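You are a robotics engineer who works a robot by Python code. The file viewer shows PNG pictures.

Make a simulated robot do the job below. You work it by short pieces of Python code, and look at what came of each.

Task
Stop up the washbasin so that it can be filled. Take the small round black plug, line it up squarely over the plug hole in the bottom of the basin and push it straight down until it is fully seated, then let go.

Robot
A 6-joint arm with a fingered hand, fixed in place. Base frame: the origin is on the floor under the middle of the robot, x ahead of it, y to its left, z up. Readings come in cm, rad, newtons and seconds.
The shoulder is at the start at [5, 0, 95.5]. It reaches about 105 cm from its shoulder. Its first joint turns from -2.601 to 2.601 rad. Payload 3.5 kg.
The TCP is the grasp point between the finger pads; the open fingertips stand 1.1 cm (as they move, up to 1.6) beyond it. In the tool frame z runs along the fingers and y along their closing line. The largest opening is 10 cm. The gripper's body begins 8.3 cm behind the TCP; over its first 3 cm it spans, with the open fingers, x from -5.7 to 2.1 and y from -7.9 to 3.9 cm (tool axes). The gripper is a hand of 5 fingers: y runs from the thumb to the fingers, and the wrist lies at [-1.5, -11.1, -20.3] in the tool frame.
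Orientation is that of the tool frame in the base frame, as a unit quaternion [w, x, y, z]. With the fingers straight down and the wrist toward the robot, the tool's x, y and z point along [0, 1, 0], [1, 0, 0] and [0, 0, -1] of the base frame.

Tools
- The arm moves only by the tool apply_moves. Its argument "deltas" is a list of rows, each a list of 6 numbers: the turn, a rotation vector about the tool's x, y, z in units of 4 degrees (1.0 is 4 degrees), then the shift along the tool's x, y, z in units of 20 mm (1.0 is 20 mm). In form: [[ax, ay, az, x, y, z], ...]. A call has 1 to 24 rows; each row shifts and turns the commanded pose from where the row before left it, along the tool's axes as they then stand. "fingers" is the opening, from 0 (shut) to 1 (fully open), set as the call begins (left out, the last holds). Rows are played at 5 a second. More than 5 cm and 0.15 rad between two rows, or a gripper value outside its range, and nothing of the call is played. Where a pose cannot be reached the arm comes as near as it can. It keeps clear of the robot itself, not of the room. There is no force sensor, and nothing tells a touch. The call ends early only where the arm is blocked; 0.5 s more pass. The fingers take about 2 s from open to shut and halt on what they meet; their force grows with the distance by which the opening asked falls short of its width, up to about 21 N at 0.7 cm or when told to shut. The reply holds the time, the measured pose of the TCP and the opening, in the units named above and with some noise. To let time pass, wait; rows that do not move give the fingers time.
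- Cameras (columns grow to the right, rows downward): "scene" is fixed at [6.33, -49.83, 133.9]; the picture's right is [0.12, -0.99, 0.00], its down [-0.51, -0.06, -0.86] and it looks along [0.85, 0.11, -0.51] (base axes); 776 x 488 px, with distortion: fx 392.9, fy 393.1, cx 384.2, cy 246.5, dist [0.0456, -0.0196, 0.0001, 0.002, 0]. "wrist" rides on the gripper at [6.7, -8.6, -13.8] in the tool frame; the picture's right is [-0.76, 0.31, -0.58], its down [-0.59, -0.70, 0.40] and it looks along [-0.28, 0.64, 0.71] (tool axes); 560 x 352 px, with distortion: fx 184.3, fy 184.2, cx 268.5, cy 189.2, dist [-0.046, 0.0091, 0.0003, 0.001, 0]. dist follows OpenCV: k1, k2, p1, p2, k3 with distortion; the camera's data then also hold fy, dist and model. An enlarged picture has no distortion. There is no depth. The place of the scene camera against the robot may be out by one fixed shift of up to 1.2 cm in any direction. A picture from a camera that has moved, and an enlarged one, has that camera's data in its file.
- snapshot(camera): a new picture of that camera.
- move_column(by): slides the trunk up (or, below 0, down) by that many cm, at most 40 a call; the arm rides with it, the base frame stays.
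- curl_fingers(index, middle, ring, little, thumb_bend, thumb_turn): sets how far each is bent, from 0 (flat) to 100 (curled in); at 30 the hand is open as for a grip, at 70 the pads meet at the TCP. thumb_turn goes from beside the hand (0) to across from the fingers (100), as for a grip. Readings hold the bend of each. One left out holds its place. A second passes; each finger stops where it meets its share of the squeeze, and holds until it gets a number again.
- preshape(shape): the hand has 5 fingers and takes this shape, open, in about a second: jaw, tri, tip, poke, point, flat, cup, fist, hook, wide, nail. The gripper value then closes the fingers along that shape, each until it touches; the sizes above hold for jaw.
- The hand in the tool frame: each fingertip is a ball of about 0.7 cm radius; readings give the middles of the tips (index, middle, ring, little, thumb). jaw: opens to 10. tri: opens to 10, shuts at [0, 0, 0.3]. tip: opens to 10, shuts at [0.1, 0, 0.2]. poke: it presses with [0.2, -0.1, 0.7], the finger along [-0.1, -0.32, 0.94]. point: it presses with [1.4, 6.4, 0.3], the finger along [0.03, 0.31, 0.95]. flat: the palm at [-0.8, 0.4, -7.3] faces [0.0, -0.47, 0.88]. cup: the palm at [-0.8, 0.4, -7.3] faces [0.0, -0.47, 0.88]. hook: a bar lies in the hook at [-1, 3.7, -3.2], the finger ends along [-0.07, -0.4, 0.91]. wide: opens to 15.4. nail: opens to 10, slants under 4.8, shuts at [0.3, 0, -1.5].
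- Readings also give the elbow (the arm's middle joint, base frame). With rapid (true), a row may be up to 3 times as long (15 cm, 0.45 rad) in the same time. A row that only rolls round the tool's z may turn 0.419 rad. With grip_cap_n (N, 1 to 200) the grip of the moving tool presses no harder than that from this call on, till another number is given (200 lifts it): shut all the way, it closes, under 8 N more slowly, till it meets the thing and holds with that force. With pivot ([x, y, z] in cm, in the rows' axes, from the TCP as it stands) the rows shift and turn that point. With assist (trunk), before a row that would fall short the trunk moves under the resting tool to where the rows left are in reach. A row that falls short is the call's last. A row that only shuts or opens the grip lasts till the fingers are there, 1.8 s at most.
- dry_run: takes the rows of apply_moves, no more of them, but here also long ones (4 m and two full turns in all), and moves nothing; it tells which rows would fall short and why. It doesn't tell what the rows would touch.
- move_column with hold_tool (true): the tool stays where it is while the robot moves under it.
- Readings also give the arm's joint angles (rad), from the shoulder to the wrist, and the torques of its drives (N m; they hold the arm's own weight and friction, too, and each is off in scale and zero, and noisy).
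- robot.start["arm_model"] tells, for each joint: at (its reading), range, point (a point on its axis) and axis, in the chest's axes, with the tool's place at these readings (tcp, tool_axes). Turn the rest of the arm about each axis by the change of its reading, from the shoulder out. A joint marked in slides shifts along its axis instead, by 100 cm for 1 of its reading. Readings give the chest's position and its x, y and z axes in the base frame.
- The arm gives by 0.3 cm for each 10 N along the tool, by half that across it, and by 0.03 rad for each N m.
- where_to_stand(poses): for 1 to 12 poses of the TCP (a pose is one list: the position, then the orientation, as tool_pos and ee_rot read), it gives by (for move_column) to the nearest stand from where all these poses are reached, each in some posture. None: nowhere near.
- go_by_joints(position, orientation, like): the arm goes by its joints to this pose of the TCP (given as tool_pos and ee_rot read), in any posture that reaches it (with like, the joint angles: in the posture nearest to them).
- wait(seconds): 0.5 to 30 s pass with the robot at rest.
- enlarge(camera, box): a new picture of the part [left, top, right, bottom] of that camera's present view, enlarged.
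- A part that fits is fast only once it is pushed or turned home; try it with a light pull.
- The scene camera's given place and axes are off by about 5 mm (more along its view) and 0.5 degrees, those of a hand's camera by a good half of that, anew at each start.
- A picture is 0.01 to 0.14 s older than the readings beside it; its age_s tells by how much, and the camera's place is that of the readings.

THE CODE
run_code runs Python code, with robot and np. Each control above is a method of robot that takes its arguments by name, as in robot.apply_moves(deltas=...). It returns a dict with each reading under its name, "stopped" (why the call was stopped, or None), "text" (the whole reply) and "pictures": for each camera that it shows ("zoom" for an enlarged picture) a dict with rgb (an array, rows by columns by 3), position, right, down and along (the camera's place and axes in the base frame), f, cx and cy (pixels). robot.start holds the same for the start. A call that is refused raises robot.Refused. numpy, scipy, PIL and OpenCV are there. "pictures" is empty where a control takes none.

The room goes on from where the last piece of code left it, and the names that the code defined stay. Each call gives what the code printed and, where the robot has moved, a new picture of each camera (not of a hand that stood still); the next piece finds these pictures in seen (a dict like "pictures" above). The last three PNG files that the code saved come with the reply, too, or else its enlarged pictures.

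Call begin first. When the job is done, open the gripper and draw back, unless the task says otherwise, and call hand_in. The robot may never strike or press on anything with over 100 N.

Request:
begin()

```text
The code runs in /workdir/runs/start0.
t: 0.0
tool_pos: [74.01, 7.41, 112.93]
ee_rot: [0.0, 0.707, 0.707, 0.001]
opening: 9.99
shape: jaw
bend: [30.0, 30.0, 30.0, 30.0, 30.0, 98.0]
fingertips: [[0.58, 5.46, 0.02], [-1.1, 5.75, 0.39], [-2.82, 5.69, -0.09], [-4.23, 5.31, -2.16], [-0.02, -5.77, 0.28]]
joint angles: [-0.099, 2.149, 0.0, 0.213, -0.059, -1.504, 0.084]
joint torques: [-0.63, 15.44, 1.68, 15.03, -0.02, 0.78, 0.07]
elbow: [54.47, 5.07, 127.68]
trunk travel left (down, up): [-45.0, 26.0]
chest position: [0.02, 0.17, 95.55]
chest axes: [[1.0, 0.0, -0.0008], [0.0, 1.0, -0.0008], [0.0008, 0.0008, 1.0]]
at 0 s; pictures: scene, wrist
```

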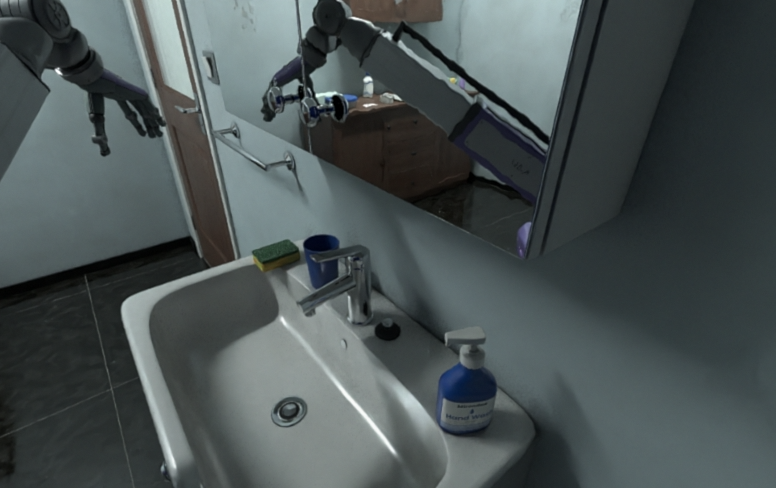

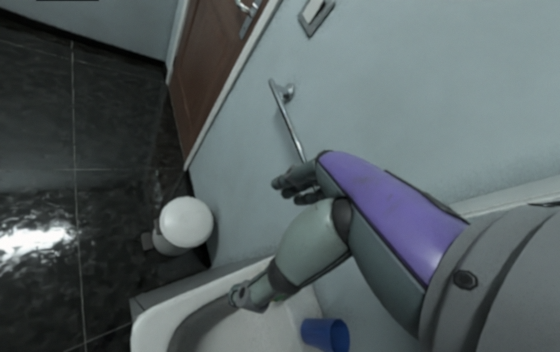

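```python
import numpy as np, json
from PIL import Image
print({k:v for k,v in robot.start.items() if k not in('pictures','text')})
for c,p in robot.start['pictures'].items():
    print(c,{k:v for k,v in p.items() if k!='rgb'})
z1=robot.enlarge(camera='scene',box=[350,300,430,360])
z2=robot.enlarge(camera='scene',box=[250,380,330,440])
z3=robot.enlarge(camera='scene',box=[230,200,530,450])
for z in (z1,z2,z3):
    print({k:v for k,v in z['pictures']['zoom'].items() if k!='rgb'},z['pictures']['zoom']['rgb'].shape)
```

```text
{'stopped': None, 't': 0.0, 'tool_pos': [74.01, 7.41, 112.93], 'ee_rot': [0.0, 0.707, 0.707, 0.001], 'opening': 9.99, 'shape': 'jaw', 'bend': [30.0, 30.0, 30.0, 30.0, 30.0, 98.0], 'fingertips': [[0.58, 5.46, 0.02], [-1.1, 5.75, 0.39], [-2.82, 5.69, -0.09], [-4.23, 5.31, -2.16], [-0.02, -5.77, 0.28]], 'joint angles': [-0.099, 2.149, 0.0, 0.213, -0.059, -1.504, 0.084], 'joint torques': [-0.63, 15.44, 1.68, 15.03, -0.02, 0.78, 0.07], 'elbow': [54.47, 5.07, 127.68], 'trunk travel left (down, up)': [-45.0, 26.0], 'chest position': [0.02, 0.17, 95.55], 'chest axes': [[1.0, 0.0, -0.0008], [0.0, 1.0, -0.0008], [0.0008, 0.0008, 1.0]], 'arm_model': {'at': [-0.09931, 2.14815, 0.0, 0.2131, -0.05986, -1.50482, 0.08325], 'range': [[-2.56563, 2.56563], [0.66323, 2.40855], [0.0, 0.0], [0.0, 0.33161], [-2.86234, 2.86234], [-2.00713, 2.00713], [-3.00197, 3.00197]], 'point': [[4.93, -0.07, -12.96], [4.92, -0.08, 0.04], [34.92, 2.9, 19.71], [54.35, 4.83, 32.46], [54.35, 4.83, 32.46], [62.68, 5.65, 37.92], [66.6, 5.66, 32.73]], 'axis': [[0.0008, 0.0008, -1.0], [0.0992, -0.9951, -0.0007], [0.0, 0.0, 0.0], [0.8333, 0.0827, 0.5466], [0.8333, 0.0827, 0.5466], [0.0665, -0.9966, 0.0494], [0.6025, 0.0006, -0.7981]], 'slides': [False, False, False, True, False, False, False], 'tcp':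 [73.82, 7.17, 17.64], 'tool_axes': [[-0.0001, 1.0, 0.0008], [1.0, 0.0001, 0.0008], [0.0008, 0.0008, -1.0]]}}
scene {'position': array([  6.33, -49.83, 133.9 ]), 'right': array([ 0.1243, -0.9922,  0.    ]), 'down': array([-0.5092, -0.0638, -0.8583]), 'along': array([ 0.8516,  0.1067, -0.5132]), 'f': 392.9, 'cx': 384.2, 'cy': 246.5, 'fy': 393.1, 'dist': array([ 0.0456, -0.0196,  0.0001,  0.002 ,  0.    ]), 'model': 'radial', 'age_s': 0.023}
wrist {'position': array([ 65.4 ,  13.87, 126.66]), 'right': array([ 0.3066, -0.7558,  0.5786]), 'down': array([-0.7037, -0.5893, -0.3969]), 'along': array([ 0.6409, -0.2855, -0.7125]), 'f': 184.3, 'cx': 268.5, 'cy': 189.2, 'fy': 184.2, 'dist': array([-0.046 ,  0.0091,  0.0003,  0.001 ,  0.    ]), 'model': 'radial', 'age_s': 0.024}
{'position': array([  6.33, -49.83, 133.9 ]), 'right': array([ 0.1243, -0.9922,  0.    ]), 'down': array([-0.5092, -0.0638, -0.8583]), 'along': array([ 0.8516,  0.1067, -0.5132]), 'f': 3210.0, 'cx': 341.0, 'cy': -436.4, 'age_s': 0.023} (487, 776, 3)
{'position': array([  6.33, -49.83, 133.9 ]), 'right': array([ 0.1243, -0.9922,  0.    ]), 'down': array([-0.5092, -0.0638, -0.8583]), 'along': array([ 0.8516,  0.1067, -0.5132]), 'f': 3236.1, 'cx': 1158.7, 'cy': -1089.9, 'age_s': 0.023} (487, 776, 3)
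{'position': array([  6.33, -49.83, 133.9 ]), 'right': array([ 0.1243, -0.9922,  0.    ]), 'down': array([-0.5092, -0.0638, -0.8583]), 'along': array([ 0.8516,  0.1067, -0.5132]), 'f': 773.4, 'cx': 396.7, 'cy': 91.3, 'age_s': 0.023} (487, 776, 3)
at 0 s; pictures: 002_zoom.png, 003_zoom.png, 004_zoom.png
```

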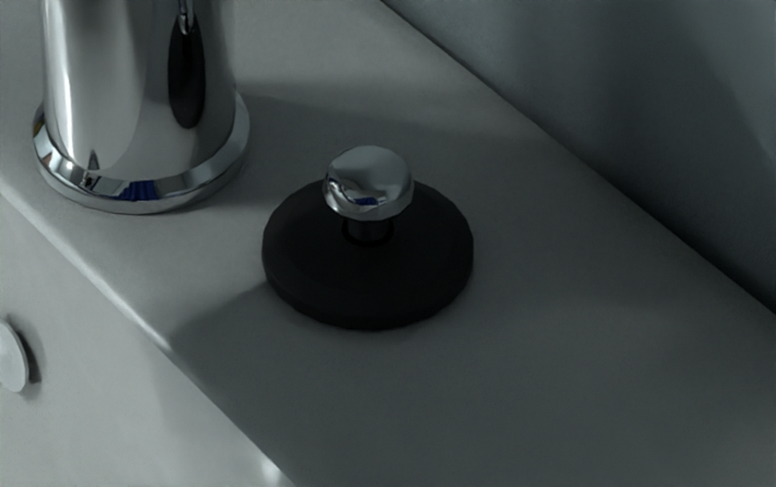

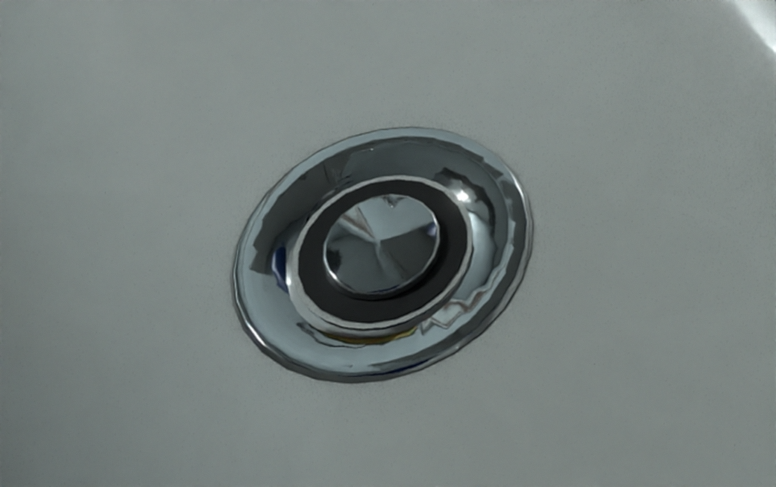

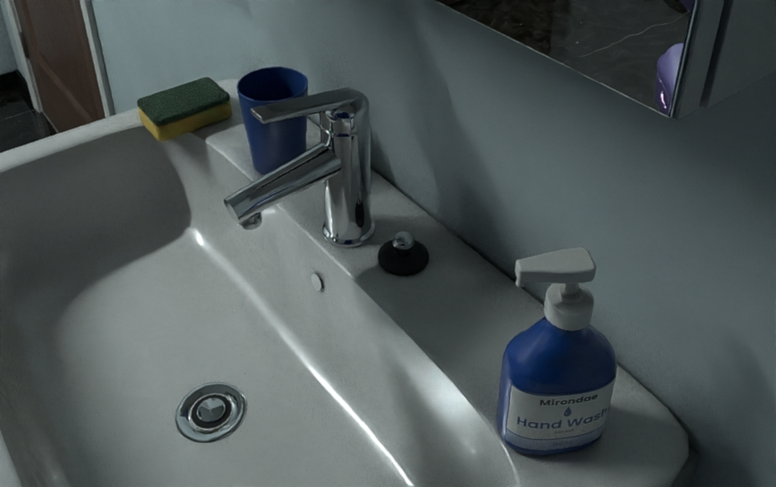

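```python
import cv2
from scipy.spatial.transform import Rotation as Rot
np.set_printoptions(precision=3,suppress=True,linewidth=150)
def ray(p,uv):
    u,v=uv
    if 'dist' in p and p.get('dist') is not None:
        K=np.array([[p['f'],0,p['cx']],[0,p.get('fy',p['f']),p['cy']],[0,0,1]],float)
        x,y=cv2.undistortPointsIter(np.array([[[u,v]]],float),K,np.array(p['dist'],float),None,None,(3,100,1e-9))[0,0]
    else:
        x,y=(u-p['cx'])/p['f'],(v-p['cy'])/p.get('fy',p['f'])
    d=x*np.array(p['right'])+y*np.array(p['down'])+np.array(p['along'])
    return np.array(p['position'],float),d/np.linalg.norm(d)
def proj(p,X):
    X=np.atleast_2d(np.array(X,float))-np.array(p['position'])
    c=np.stack([X@p['right'],X@p['down'],X@p['along']],1)
    K=np.array([[p['f'],0,p['cx']],[0,p.get('fy',p['f']),p['cy']],[0,0,1]],float)
    d=np.array(p['dist'],float) if p.get('dist') is not None else np.zeros(5)
    return cv2.projectPoints(c,np.zeros(3),np.zeros(3),K,d)[0][:,0]
def tri(obs):
    A=np.zeros((3,3));b=np.zeros(3);rs=[ray(p,uv) for p,uv in obs]
    for o,d in rs:
        M=np.eye(3)-np.outer(d,d);A+=M;b+=M@o
    X=np.linalg.solve(A,b)
    return X,np.array([np.linalg.norm(np.cross(X-o,d)) for o,d in rs])
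def atz(p,uv,z):
    o,d=ray(p,uv);return o+d*(z-o[2])/d[2]
def atx(p,uv,x):
    o,d=ray(p,uv);return o+d*(x-o[0])/d[0]
S0=robot.start['pictures']['scene'];W0=robot.start['pictures']['wrist']
print('cup rim',tri([(S0,(321,243)),(W0,(340,336))]))
print('rail flange',tri([(S0,(236,130)),(W0,(289,92))]))
print('rail end',tri([(S0,(213,132)),(W0,(271,81))]))
print('switch',tri([(S0,(211,66)),(W0,(316,14))]))
print('basin corner',tri([(S0,(124,303)),(W0,(135,320))]))
for z in (80,83,86,89): print(z,atz(S0,(387,331),z))
for z in (65,70,75): print(z,atz(S0,(289,411),z))
Image.fromarray(S0['rgb']).resize((1552,976),Image.LANCZOS).save('s0.png')
Image.fromarray(W0['rgb']).resize((1400,880),Image.LANCZOS).save('w0.png')
```

```text
cup rim (array([ 72.622, -28.864,  94.14 ]), array([0.309, 0.309]))
rail flange (array([123.227,  10.902, 102.341]), array([0.367, 0.367]))
rail end (array([120.309,  16.851, 102.199]), array([0.321, 0.321]))
switch (array([129.456,  18.195, 119.113]), array([0.081, 0.081]))
basin corner (array([61.952,  9.468, 83.408]), array([0.127, 0.127]))
80 [ 63.782 -43.178  80.   ]
83 [ 60.584 -43.549  83.   ]
86 [ 57.386 -43.919  86.   ]
89 [ 54.189 -44.289  89.   ]
65 [ 54.711 -24.542  65.   ]
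70 [ 51.2   -26.377  70.   ]
75 [ 47.689 -28.213  75.   ]
at 0 s; pictures: s0.png, w0.png
```

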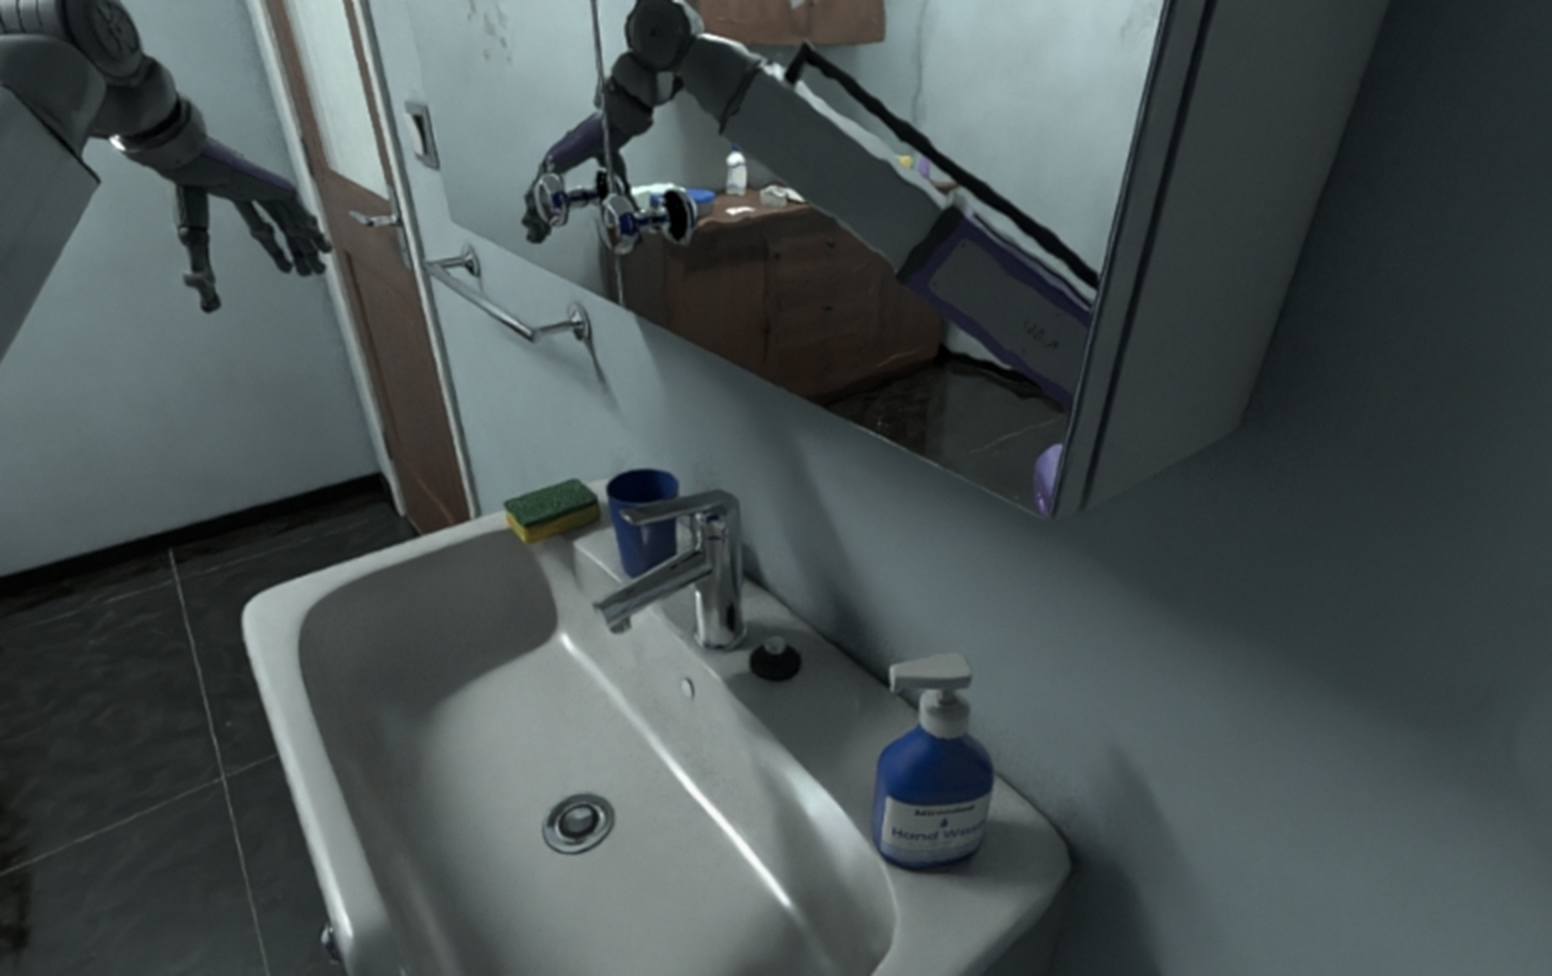

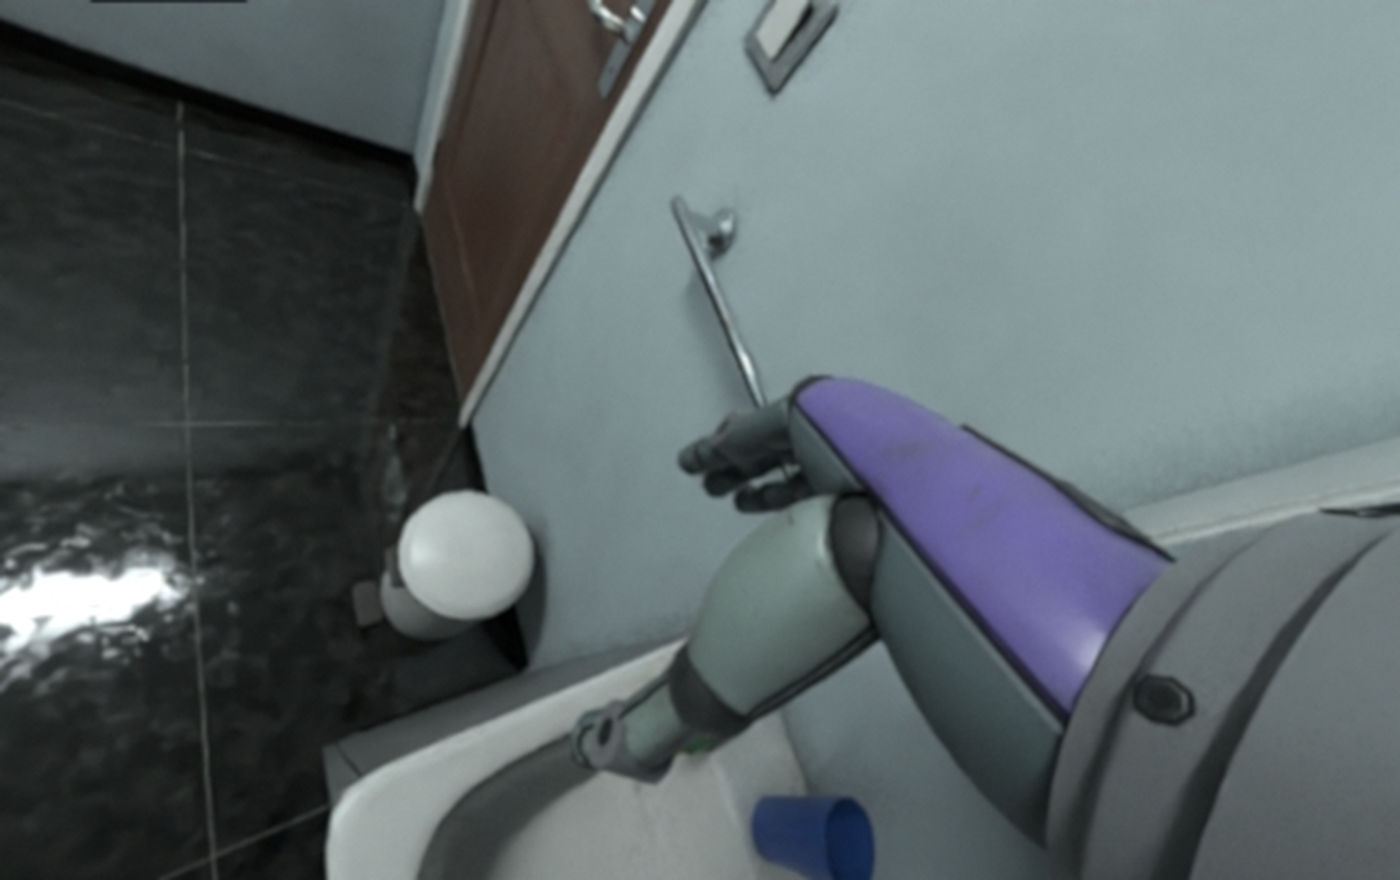

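```python
a=atz(S0,(85.5,274),0);b=atz(S0,(131,487),0);print(a,b,np.degrees(np.arctan2(*(a-b)[1::-1])))
a=atz(W0,(72,42),0);b=atz(W0,(86,350),0);print(a,b,np.degrees(np.arctan2(*(a-b)[1::-1])))
a=atz(S0,(225,111),115);b=atz(S0,(525,258),115);print(a,b,np.degrees(np.arctan2(*(a-b)[1::-1])))
a=atz(S0,(123,320),84);b=atz(S0,(168,470),84);print(a,b,np.degrees(np.arctan2(*(a-b)[1::-1])))
th=np.radians(44)
U=np.array([np.cos(th),np.sin(th),0]);N=np.array([-np.sin(th),np.cos(th),0])
def un(X): X=np.array(X);return np.array([X@U,X@N,X[2]])
for X in ([123.227,10.902,102.3],[129.456,18.195,119.1],[72.6,-28.9,94],[61.95,9.47,83.4],[74,7.4,113]): print(un(X))
for z in (84,85,86):
    print(z,'wall edge',un(atz(S0,(420,327),z)),un(atz(S0,(500,390),z)),'plug',un(atz(S0,(387,332),z)),'tap',un(atz(S0,(360,319),z)),'soap',un(atz(S0,(464,420),z)))
def atn(p,uv,n):
    o,d=ray(p,uv);return o+d*(n-o@N)/(d@N)
print('cab back',un(atn(S0,(621,212),-77.5)))
zc=atn(S0,(621,212),-77.5)[2]
print('cab front',un(atz(S0,(527,258),zc)),un(atz(S0,(225,111),zc)))
print(un(S0['position']))
```

```text
[175.627 148.008   0.   ] [67.298 40.905  0.   ] 44.67398232744278
[174.746 145.527   0.   ] [40.457 11.207  0.   ] 45.006770226244136
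[ 90.096  -4.553 115.   ] [ 37.273 -58.541 115.   ] 45.62487277196205
[56.588  5.626 84.   ] [ 31.474 -19.237  84.   ] 44.711990146703236
[ 96.215 -77.758 102.3  ]
[105.762 -76.839 119.1  ]
[ 32.148 -71.221  94.   ]
[ 51.142 -36.222  83.4  ]
[ 58.372 -46.082 113.   ]
84 wall edge [  9.684 -78.261  84.   ] [ -8.026 -78.828  84.   ] plug [ 12.271 -72.603  84.   ] tap [ 18.112 -70.636  84.   ] soap [ -8.314 -70.629  84.   ]
85 wall edge [  8.888 -77.499  85.   ] [ -8.468 -78.055  85.   ] plug [ 11.422 -71.955  85.   ] tap [ 17.146 -70.027  85.   ] soap [ -8.75 -70.02  85.  ]
86 wall edge [  8.091 -76.738  86.   ] [ -8.91  -77.282  86.   ] plug [ 10.574 -71.306  86.   ] tap [ 16.181 -69.418  86.   ] soap [ -9.186 -69.411  86.   ]
cab back [-16.6  -77.5  117.79]
cab front [-16.336 -64.025 117.79 ] [ 48.11 -62.08 117.79]
[-30.061 -40.242 133.9  ]
at 0 s; pictures: none, as the robot has not moved
```

```python
th=np.radians(45)
U=np.array([np.cos(th),np.sin(th),0]);N=np.array([-np.sin(th),np.cos(th),0])
def xyz(u,n,z): return u*U+n*N+np.array([0,0,z])
def q2R(q): return Rot.from_quat([q[1],q[2],q[3],q[0]]).as_matrix()
def R2q(R):
    q=Rot.from_matrix(R).as_quat();return [float(q[3]),float(q[0]),float(q[1]),float(q[2])]
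R0=np.array([[0,1,0],[1,0,0],[0,0,-1.]])
def Rh(h,pitch=0,roll=0):
    return Rot.from_euler('z',h,degrees=True).as_matrix()@R0@Rot.from_euler('x',pitch,degrees=True).as_matrix()@Rot.from_euler('y',roll,degrees=True).as_matrix()
last=robot.start
def pose(r=None):
    r=r or last
    return np.array(r['tool_pos'],float),q2R(r['ee_rot'])
def rows(p0,Ra,p1,Rb,step=2.0,astep=5.0):
    rv=Rot.from_matrix(Ra.T@Rb).as_rotvec()
    n=int(max(1,np.ceil(np.linalg.norm(p1-p0)/step),np.ceil(np.degrees(np.linalg.norm(rv))/astep)))
    out=[];R=Ra.copy()
    for i in range(n):
        d=R.T@((p1-p0)/n)
        out.append([float(v) for v in list(np.degrees(rv/n)/4)+list(d/2)])
        R=R@Rot.from_rotvec(rv/n).as_matrix()
    return out
def show(r):
    p,R=pose(r)
    print('t',r['t'],'pos',p,'un',un(p),'head',round(np.degrees(np.arctan2(R[1,1],R[0,1])),2),'z',R[:,2],'open',r['opening'],'stopped',r['stopped'])
    print('   q',r['joint angles'],'tq',r['joint torques'],'chest',r['chest position'])
def dry(p1,Rb,step=2.5,astep=6):
    p0,Ra=pose()
    r=robot.dry_run(deltas=rows(p0,Ra,np.array(p1,float),Rb,step,astep)[:24]);print(r['text']);return r
def go(p1,Rb=None,step=2.0,astep=5.0,quiet=False,**kw):
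    global last
    p0,Ra=pose()
    if Rb is None: Rb=Ra
    rs=rows(p0,Ra,np.array(p1,float),Rb,step,astep)
    for i in range(0,len(rs),24):
        last=robot.apply_moves(deltas=rs[i:i+24],**kw)
        if last['stopped']: print(last['text']);break
    if not quiet: show(last)
    return last
dry([62,-8,111],Rh(-30))
r=robot.where_to_stand(poses=[[50,-22,108]+R2q(Rh(-90))]);print(r['text'])
```

```text
every row is in reach
fingertips at the last pose, as now bent (base frame): [[67.0, -10.4, 111.1], [66.3, -12.0, 110.7], [65.4, -13.4, 111.1], [64.4, -14.5, 113.2], [56.9, -5.3, 110.8]]
by: 0.0
at 0 s; pictures: scene, wrist
```

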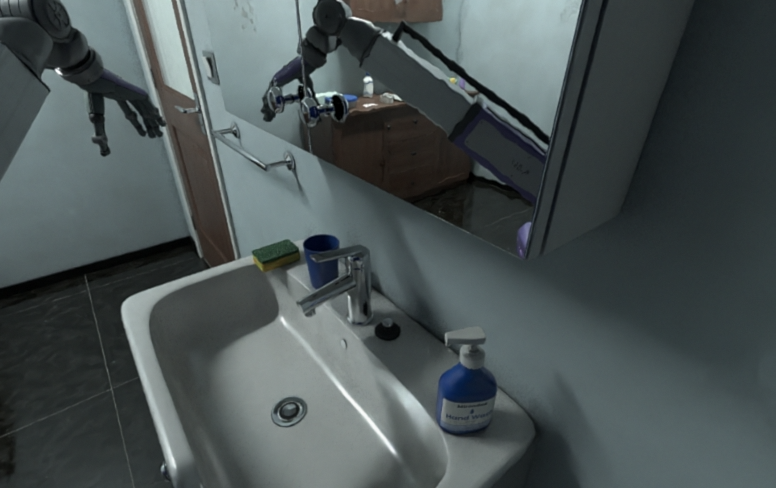

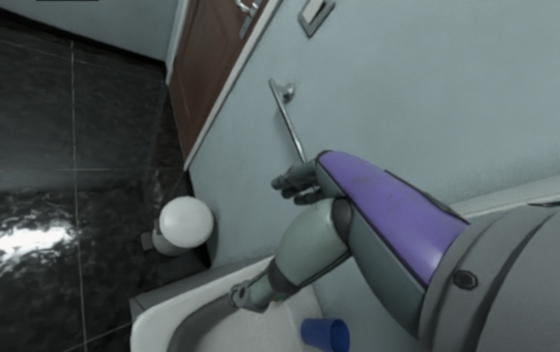

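```python
go([62,-8,111],Rh(-30))
dry([54,-13,109],Rh(-85))
```

```text
t 3.2 pos [ 61.88  -8.1  111.22] un [ 38.028 -49.483 111.22 ] head -29.74 z [-0.002 -0.004 -1.   ] open 9.99 stopped None
   q [0.084, 2.231, 0.0, 0.11, -0.258, -1.628, 0.337] tq [-0.72, 12.7, 1.02, 17.33, -0.31, 0.69, 0.09] chest [-0.01, 0.14, 95.55]
every row is in reach
fingertips at the last pose, as now bent (base frame): [[55.1, -18.5, 108.9], [53.4, -18.8, 108.5], [51.7, -18.9, 108.9], [50.2, -18.7, 111.0], [53.5, -7.2, 108.7]]
at 3 s; pictures: scene, wrist
```

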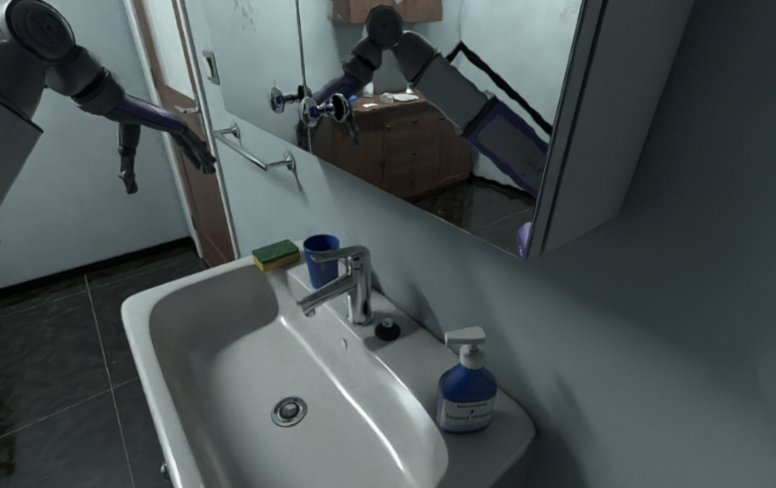

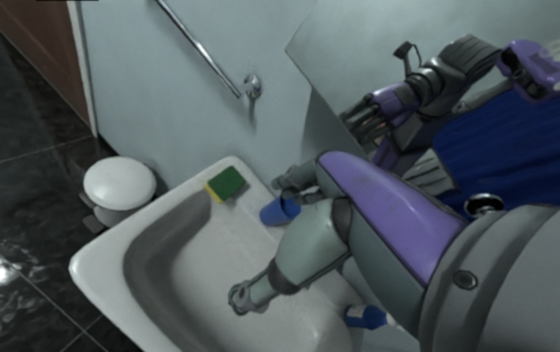

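```python
W1=seen['wrist']
go([52,-19,106],Rh(-88))
```

```text
t 6.7 pos [ 51.87 -19.01 106.02] un [ 23.236 -50.12  106.02 ] head -88.28 z [-0.002  0.004 -1.   ] open 9.99 stopped None
   q [0.18, 2.164, 0.0, 0.072, -0.674, -1.923, 1.042] tq [-0.81, 11.47, 0.94, 15.96, -0.69, 0.43, 0.11] chest [-0.01, 0.13, 95.55]
at 7 s; pictures: scene, wrist
```

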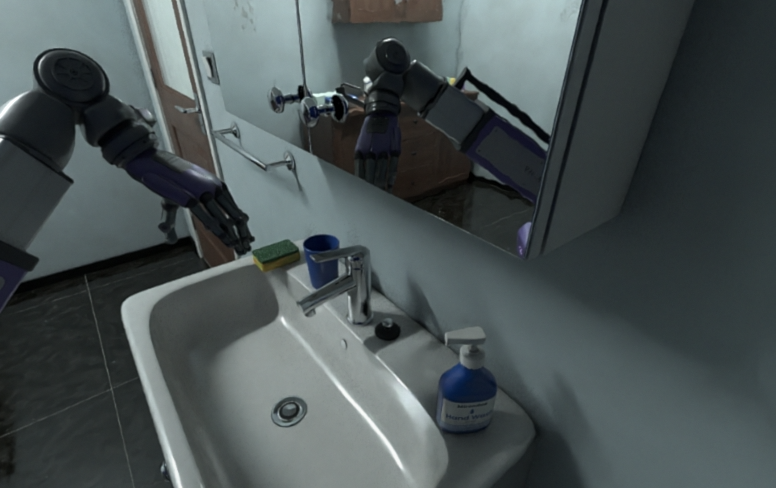

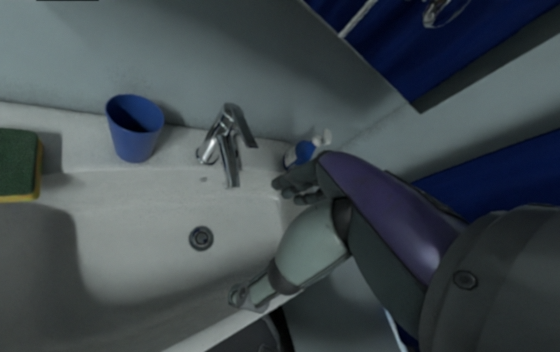

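```python
SZ_plug=z1['pictures']['zoom'];SZ_drain=z2['pictures']['zoom'];SZ_mid=z3['pictures']['zoom']
W2=seen['wrist'];S2=seen['scene'];P2=pose()
def zoom(cam,box):
    return robot.enlarge(camera=cam,box=[int(round(v)) for v in box])['pictures']['zoom']
def zoomat(cam,X,half=30,p=None):
    if p is None: p=robot.snapshot(camera=cam)['pictures'][cam]
    u,v=proj(p,X)[0]
    return zoom(cam,[u-half*1.59,v-half,u+half*1.59,v+half])
W2d=zoom('wrist',[165,215,237,261])
W2t=zoom('wrist',[150,90,310,200])
S2t=zoom('scene',[270,225,430,345])
print(W2d['f'],W2d['rgb'].shape)
```

```text
1360.1 (350, 560, 3)
at 7 s; pictures: 013_zoom.png, 014_zoom.png, 015_zoom.png
```

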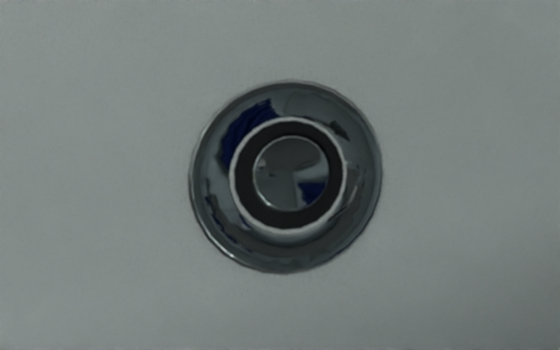

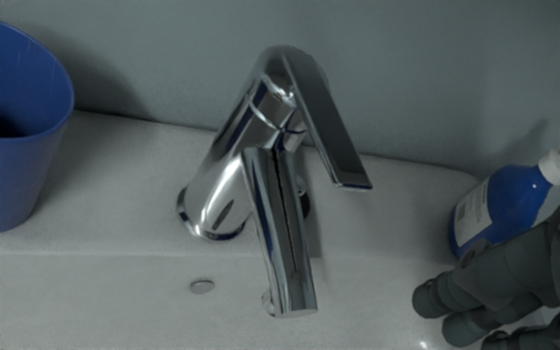

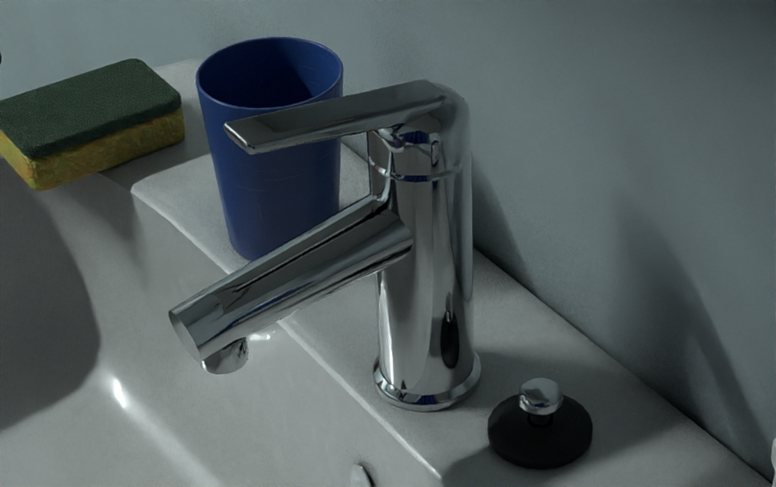

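```python
def T(name,obs):
    X,e=tri(obs);print(name,X,'un',un(X),'err',e);return X
T('drain outer',[(SZ_drain,(383,254)),(W2d,(286,176))])
T('drain cap',[(SZ_drain,(379,242)),(W2d,(292,173))])
T('lever tip',[(S2t,(238,136)),(W2t,(353,185))])
T('spout tip',[(S2t,(186,335)),(W2t,(298,313))])
T('tap base',[(S2t,(427,373)),(W2t,(214,210))])
T('overflow',[(SZ_mid,(317,282)),(W2t,(202,287))])
T('cab corner R',[(S2,(527,258)),(W2,(418,112))])
T('cab corner L',[(S2,(225,111)),(W1,(286,50))])
T('cup',[(S2t,(270,73)),(W2,(135,114))])
dry([44,-27,104],Rh(-88))
```

```text
drain outer [ 50.828 -26.581  70.438] un [ 17.145 -54.737  70.438] err [0.057 0.057]
drain cap [ 50.776 -26.591  70.945] un [ 17.102 -54.707  70.945] err [0.036 0.036]
lever tip [ 56.588 -32.284 100.576] un [ 17.186 -62.842 100.576] err [0.02 0.02]
spout tip [ 54.164 -29.998  92.416] un [ 17.087 -59.512  92.416] err [0.087 0.087]
tap base [ 62.258 -38.235  84.52 ] un [ 16.987 -71.059  84.52 ] err [0.109 0.109]
overflow [ 59.579 -35.394  79.771] un [ 17.101 -67.156  79.771] err [0.013 0.013]
cab corner R [ 33.895 -57.76  117.244] un [-16.875 -64.81  117.244] err [0.15 0.15]
cab corner L [ 81.467  -9.262 117.15 ] un [ 51.057 -64.155 117.15 ] err [0.199 0.199]
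cup [ 72.832 -28.61   93.668] un [ 31.27  -71.731  93.668] err [0.039 0.039]
every row is in reach
fingertips at the last pose, as now bent (base frame): [[44.9, -32.5, 103.9], [43.2, -32.8, 103.5], [41.5, -32.8, 103.9], [40.0, -32.5, 106.0], [43.9, -21.2, 103.6]]
at 7 s; pictures: scene, wrist
```

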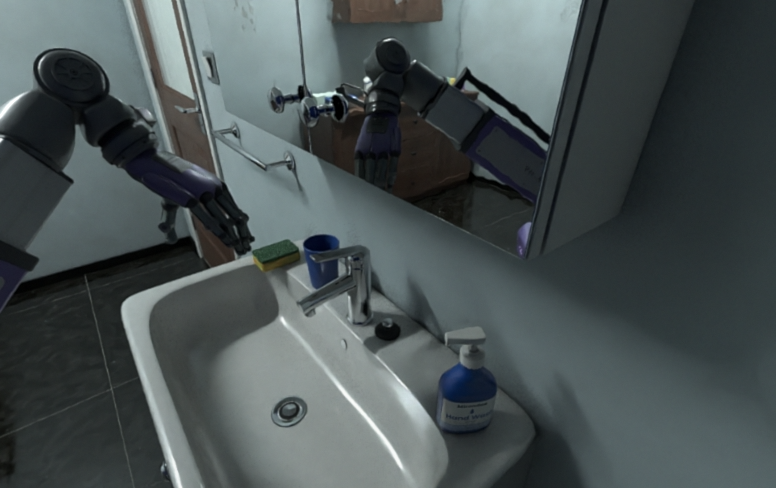

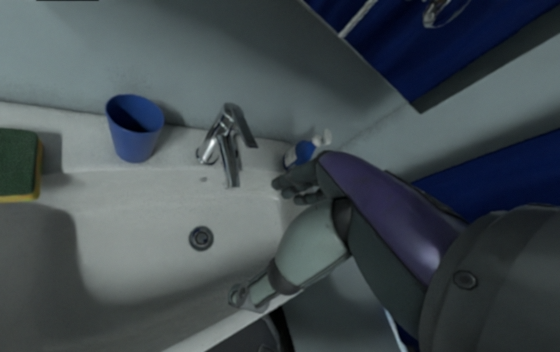

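```python
go([43,-28,103],Rh(-85))
W3=robot.snapshot(camera='wrist')['pictures']['wrist'];P3=pose()
W3p=zoomat('wrist',xyz(10.3,-72.3,86),22,W3)
W3d=zoomat('wrist',xyz(17.1,-54.7,70.5),22,W3)
```

```text
t 9.1 pos [ 43.41 -27.98 102.83] un [ 10.911 -50.48  102.83 ] head -85.07 z [ 0.004 -0.004 -1.   ] open 9.99 stopped None
   q [0.445, 2.18, 0.0, 0.003, -0.56, -1.773, 0.808] tq [-1.25, 9.55, 1.15, 16.18, -0.78, 0.45, 0.16] chest [-0.01, 0.11, 95.44]
at 9 s; pictures: scene, wrist, 020_zoom.png, 021_zoom.png
```

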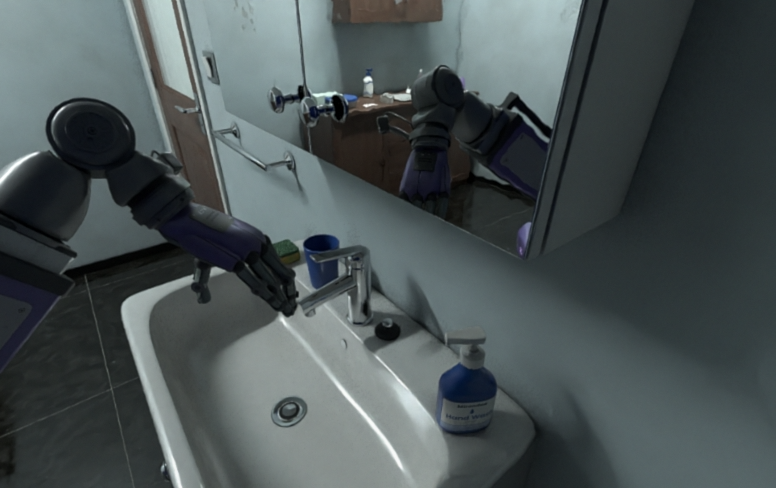

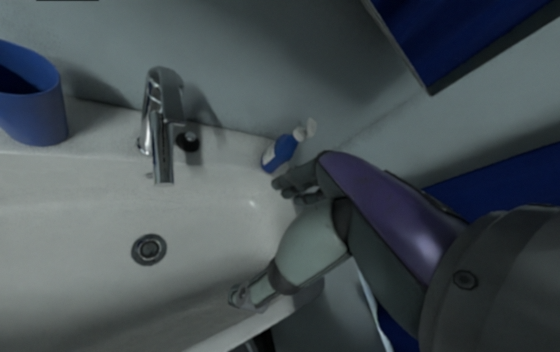

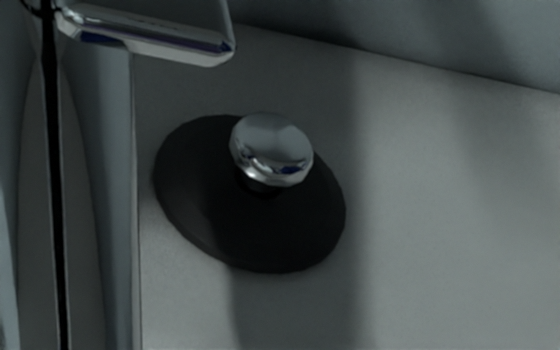

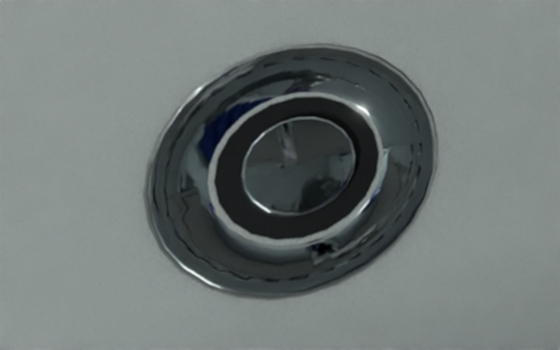

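```python
K=T('knob',[(SZ_plug,(367,183)),(W3p,(272,150))])
D=T('disc',[(SZ_plug,(367,252)),(W3p,(250,193))])
T('drain outer',[(SZ_drain,(383,254)),(W2d,(286,176)),(W3d,(292,170))])
T('drain outer w only',[(W2d,(286,176)),(W3d,(292,170))])
T('drain ring',[(SZ_drain,(383,252)),(W2d,(289,174)),(W3d,(297,168))])
T('drain cap',[(SZ_drain,(381,244)),(W2d,(292,173)),(W3d,(300,165))])
def wid(p,X,px): return px*((X-p['position'])@p['along'])/p['f']
print('knob d',wid(SZ_plug,K,92),'disc d',wid(SZ_plug,D,212),'stem',wid(SZ_plug,D,48))
Dr=xyz(17.1,-54.7,70.5)
print('drain outer',wid(W2d,Dr,194),'ring',wid(W2d,Dr,118),'dark',wid(W2d,Dr,107),'cap',wid(W2d,Dr,76))
def bright(p,g=0.5,s=2):
    im=(255*(p['rgb']/255.)**g).astype(np.uint8)
    return cv2.resize(im,None,fx=s,fy=s,interpolation=cv2.INTER_CUBIC)
Image.fromarray(bright(SZ_plug,0.45)).save('a.png');Image.fromarray(bright(W3p,0.45)).save('b.png');Image.fromarray(bright(SZ_drain,0.8)).save('c.png')
```

```text
knob [ 58.902 -43.819  86.606] un [ 10.665 -72.634  86.606] err [0.012 0.012]
disc [ 58.96  -43.845  84.599] un [ 10.688 -72.694  84.599] err [0.053 0.053]
drain outer [ 50.779 -26.62   70.479] un [ 17.083 -54.729  70.479] err [0.057 0.095 0.09 ]
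drain outer w only [ 50.719 -26.773  69.795] un [ 16.932 -54.795  69.795] err [0.033 0.033]
drain ring [ 50.728 -26.679  70.634] un [ 17.005 -54.735  70.634] err [0.044 0.102 0.113]
drain cap [ 50.709 -26.689  70.94 ] un [ 16.985 -54.728  70.94 ] err [0.043 0.125 0.137]
knob d 1.9971354083969257 disc d 4.673225714223894 stem 1.0580888409563531
drain outer 6.790403276107842 ring 4.130245291653224 dark 3.7452224254821602 cap 2.6601579844546186
at 9 s; pictures: a.png, b.png, c.png
```

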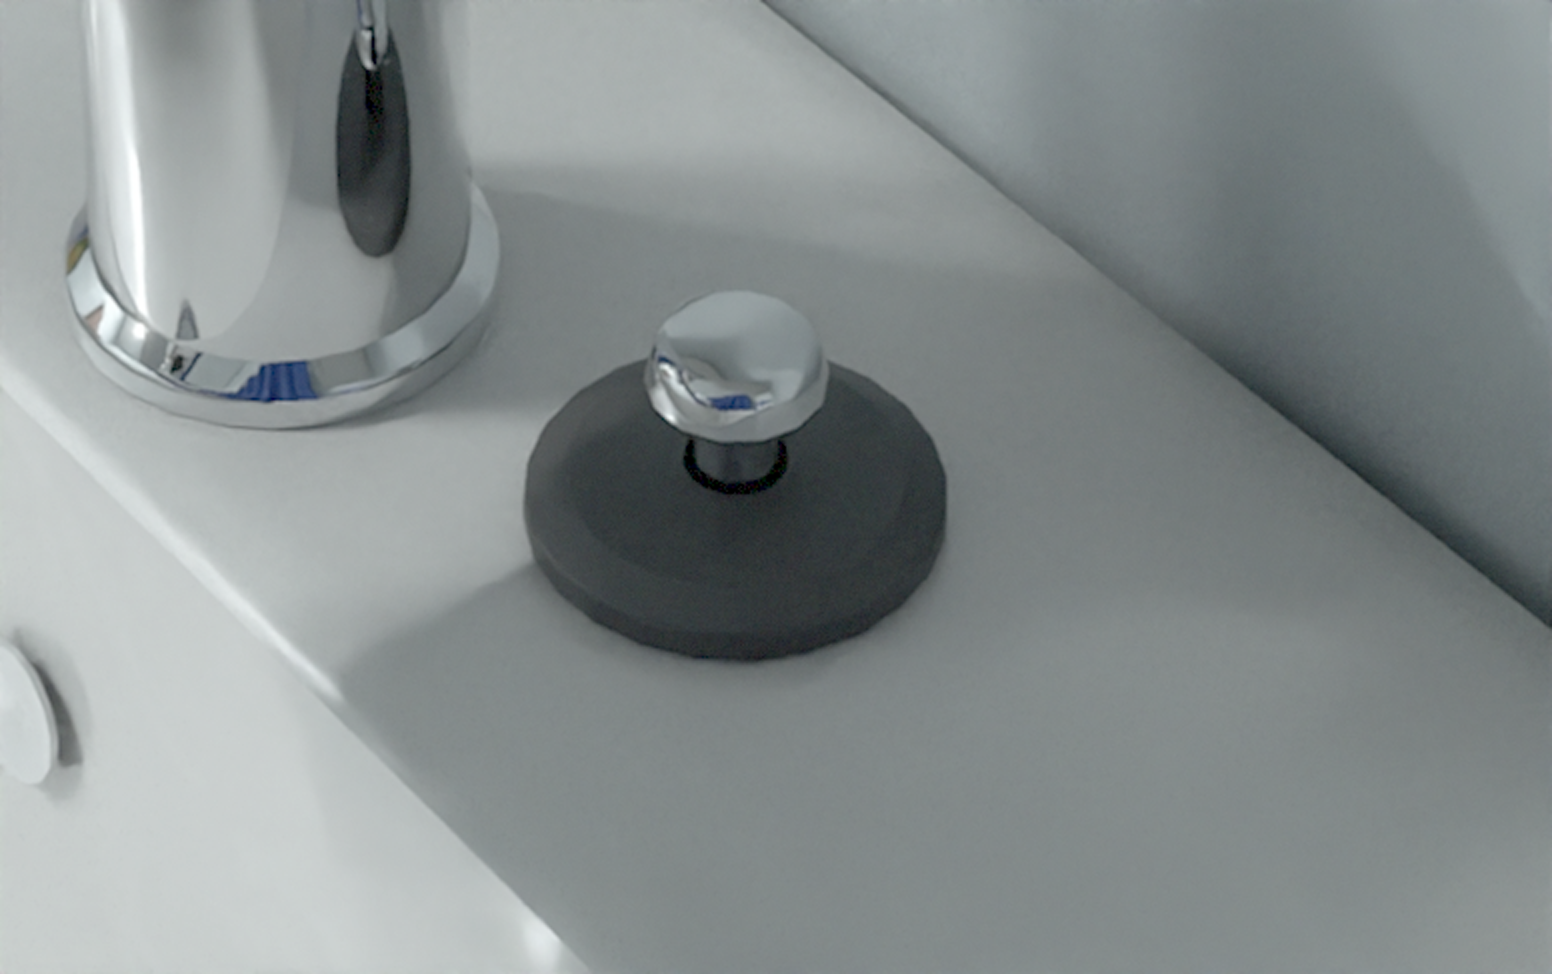

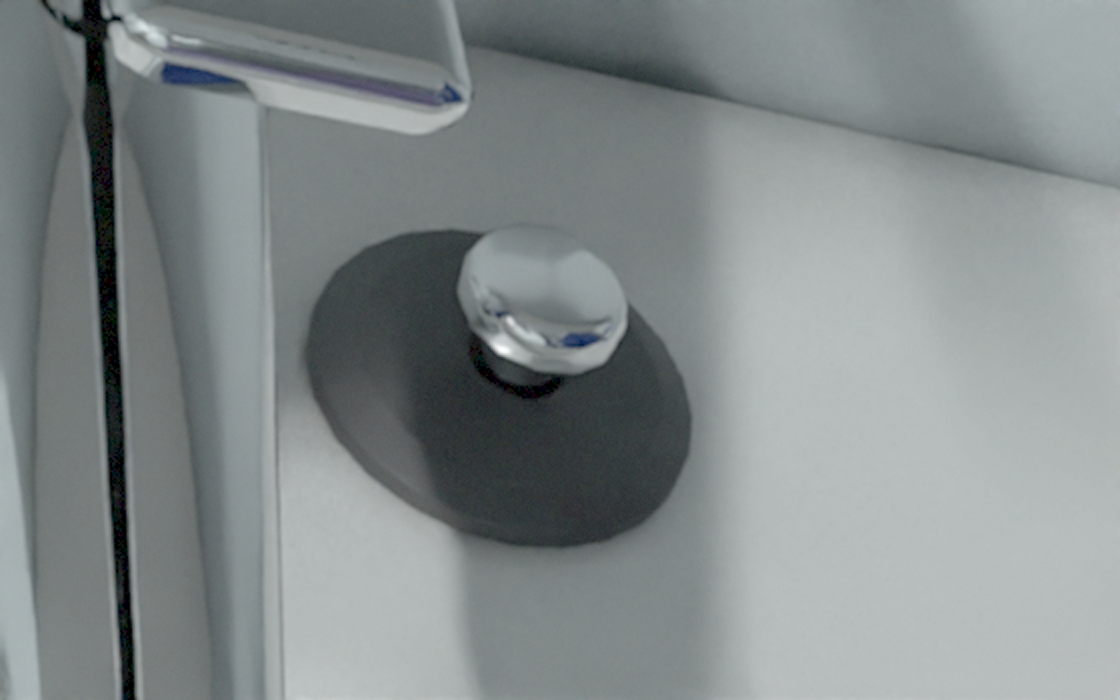

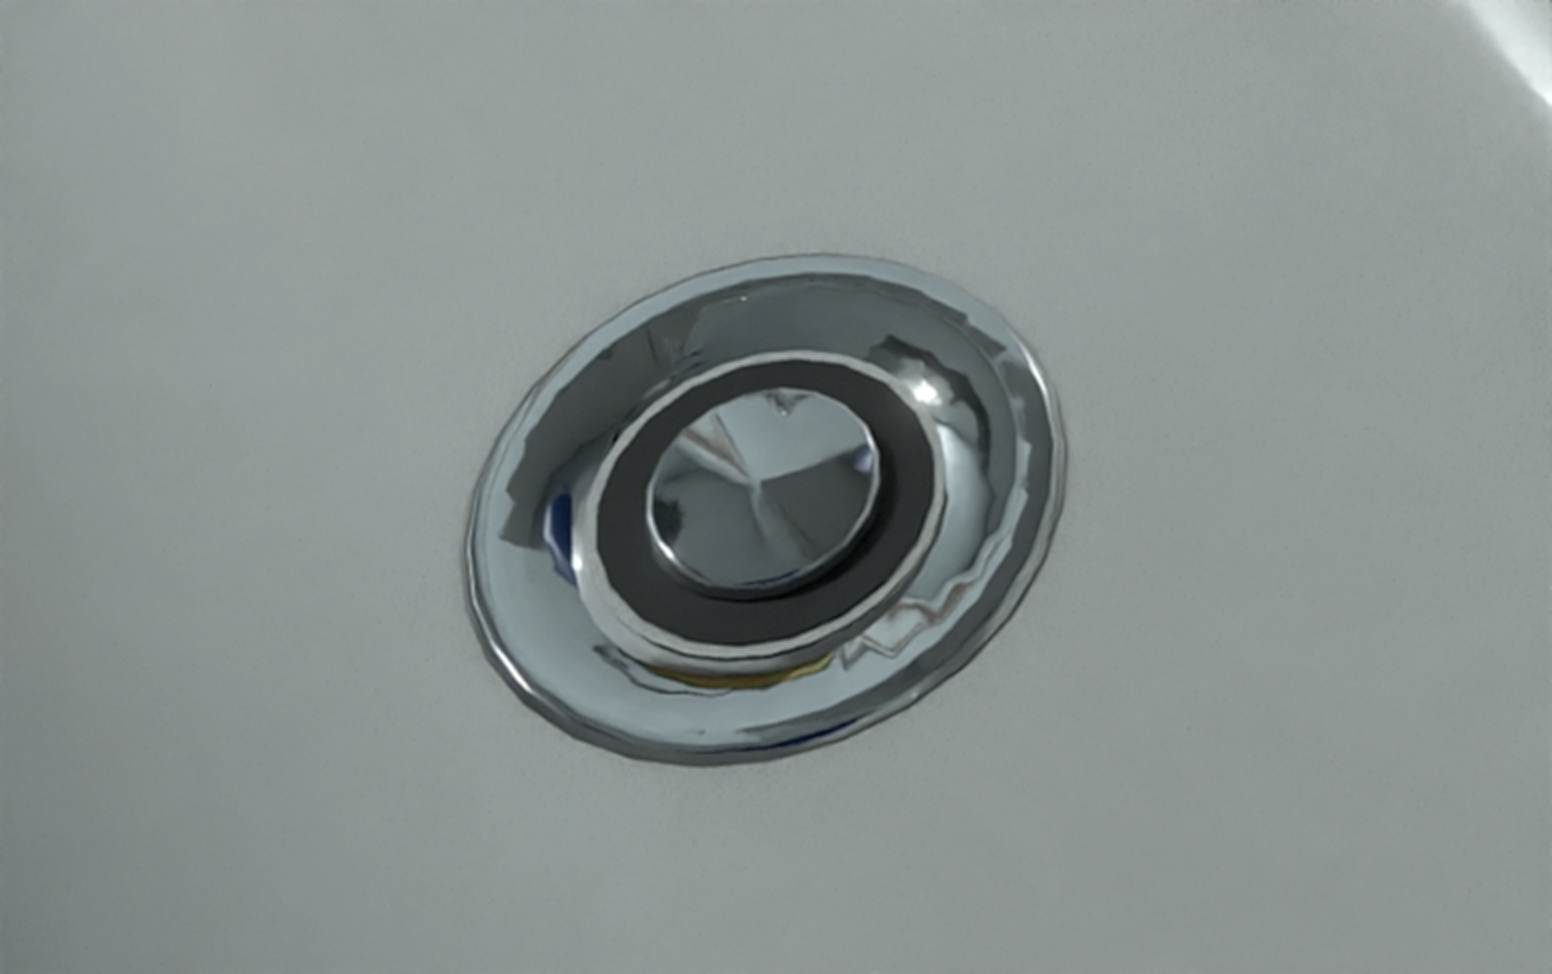

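```python
go([46,-22,104],Rh(-45))
last=robot.preshape(shape='tri');print(last['opening'],last['bend'],last['fingertips'])
Z=[[0]*6]
for f in (0.5,0.35,0.2,0.1):
    last=robot.apply_moves(deltas=Z*3,fingers=f);print(f,last['opening'],last['bend'],last['fingertips'])
last=robot.apply_moves(deltas=Z*3,fingers=0.2)
p,R=pose()
a=zoomat('scene',p+[0,0,3],55);b=zoomat('wrist',p,55)
```

```text
t 9.5 pos [ 43.34 -28.01 102.87] un [ 10.84  -50.452 102.87 ] head -84.5 z [ 0.004  0.004 -1.   ] open 9.99 stopped None
   q [0.447, 2.183, 0.0, 0.003, -0.55, -1.777, 0.801] tq [-0.94, 10.99, 1.05, 16.08, -0.55, 0.48, 0.07] chest [-0.02, 0.11, 95.44]
9.96 [31.0, 30.0, 92.0, 90.0, 29.0, 98.0] [[0.96, 5.49, -0.02], [-0.9, 5.77, 0.47], [-2.45, -1.54, -3.85], [-3.61, -1.3, -3.96], [-0.02, -5.77, 0.28]]
0.5 5.05 [50.0, 50.0, 94.0, 96.0, 50.0, 100.0] [[0.83, 3.15, 0.38], [-0.8, 3.23, 0.45], [-2.41, -1.72, -4.17], [-3.43, -1.56, -4.78], [0.07, -3.22, 0.37]]
0.35 3.5 [56.0, 56.0, 94.0, 96.0, 56.0, 100.0] [[0.81, 2.51, 0.41], [-0.9, 2.54, 0.41], [-2.41, -1.72, -4.17], [-3.43, -1.56, -4.78], [-0.01, -2.62, 0.35]]
0.2 2.1 [63.0, 62.0, 94.0, 96.0, 62.0, 100.0] [[0.83, 1.66, 0.43], [-0.89, 1.7, 0.41], [-2.24, -1.7, -4.13], [-3.37, -1.44, -4.87], [-0.01, -1.72, 0.17]]
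0.1 1.1 [66.0, 66.0, 93.0, 95.0, 66.0, 100.0] [[0.81, 1.18, 0.25], [-0.96, 1.22, 0.4], [-2.25, -1.56, -4.09], [-3.48, -1.6, -4.74], [-0.02, -1.26, 0.22]]
at 18 s; pictures: scene, wrist, 031_zoom.png, 033_zoom.png
```

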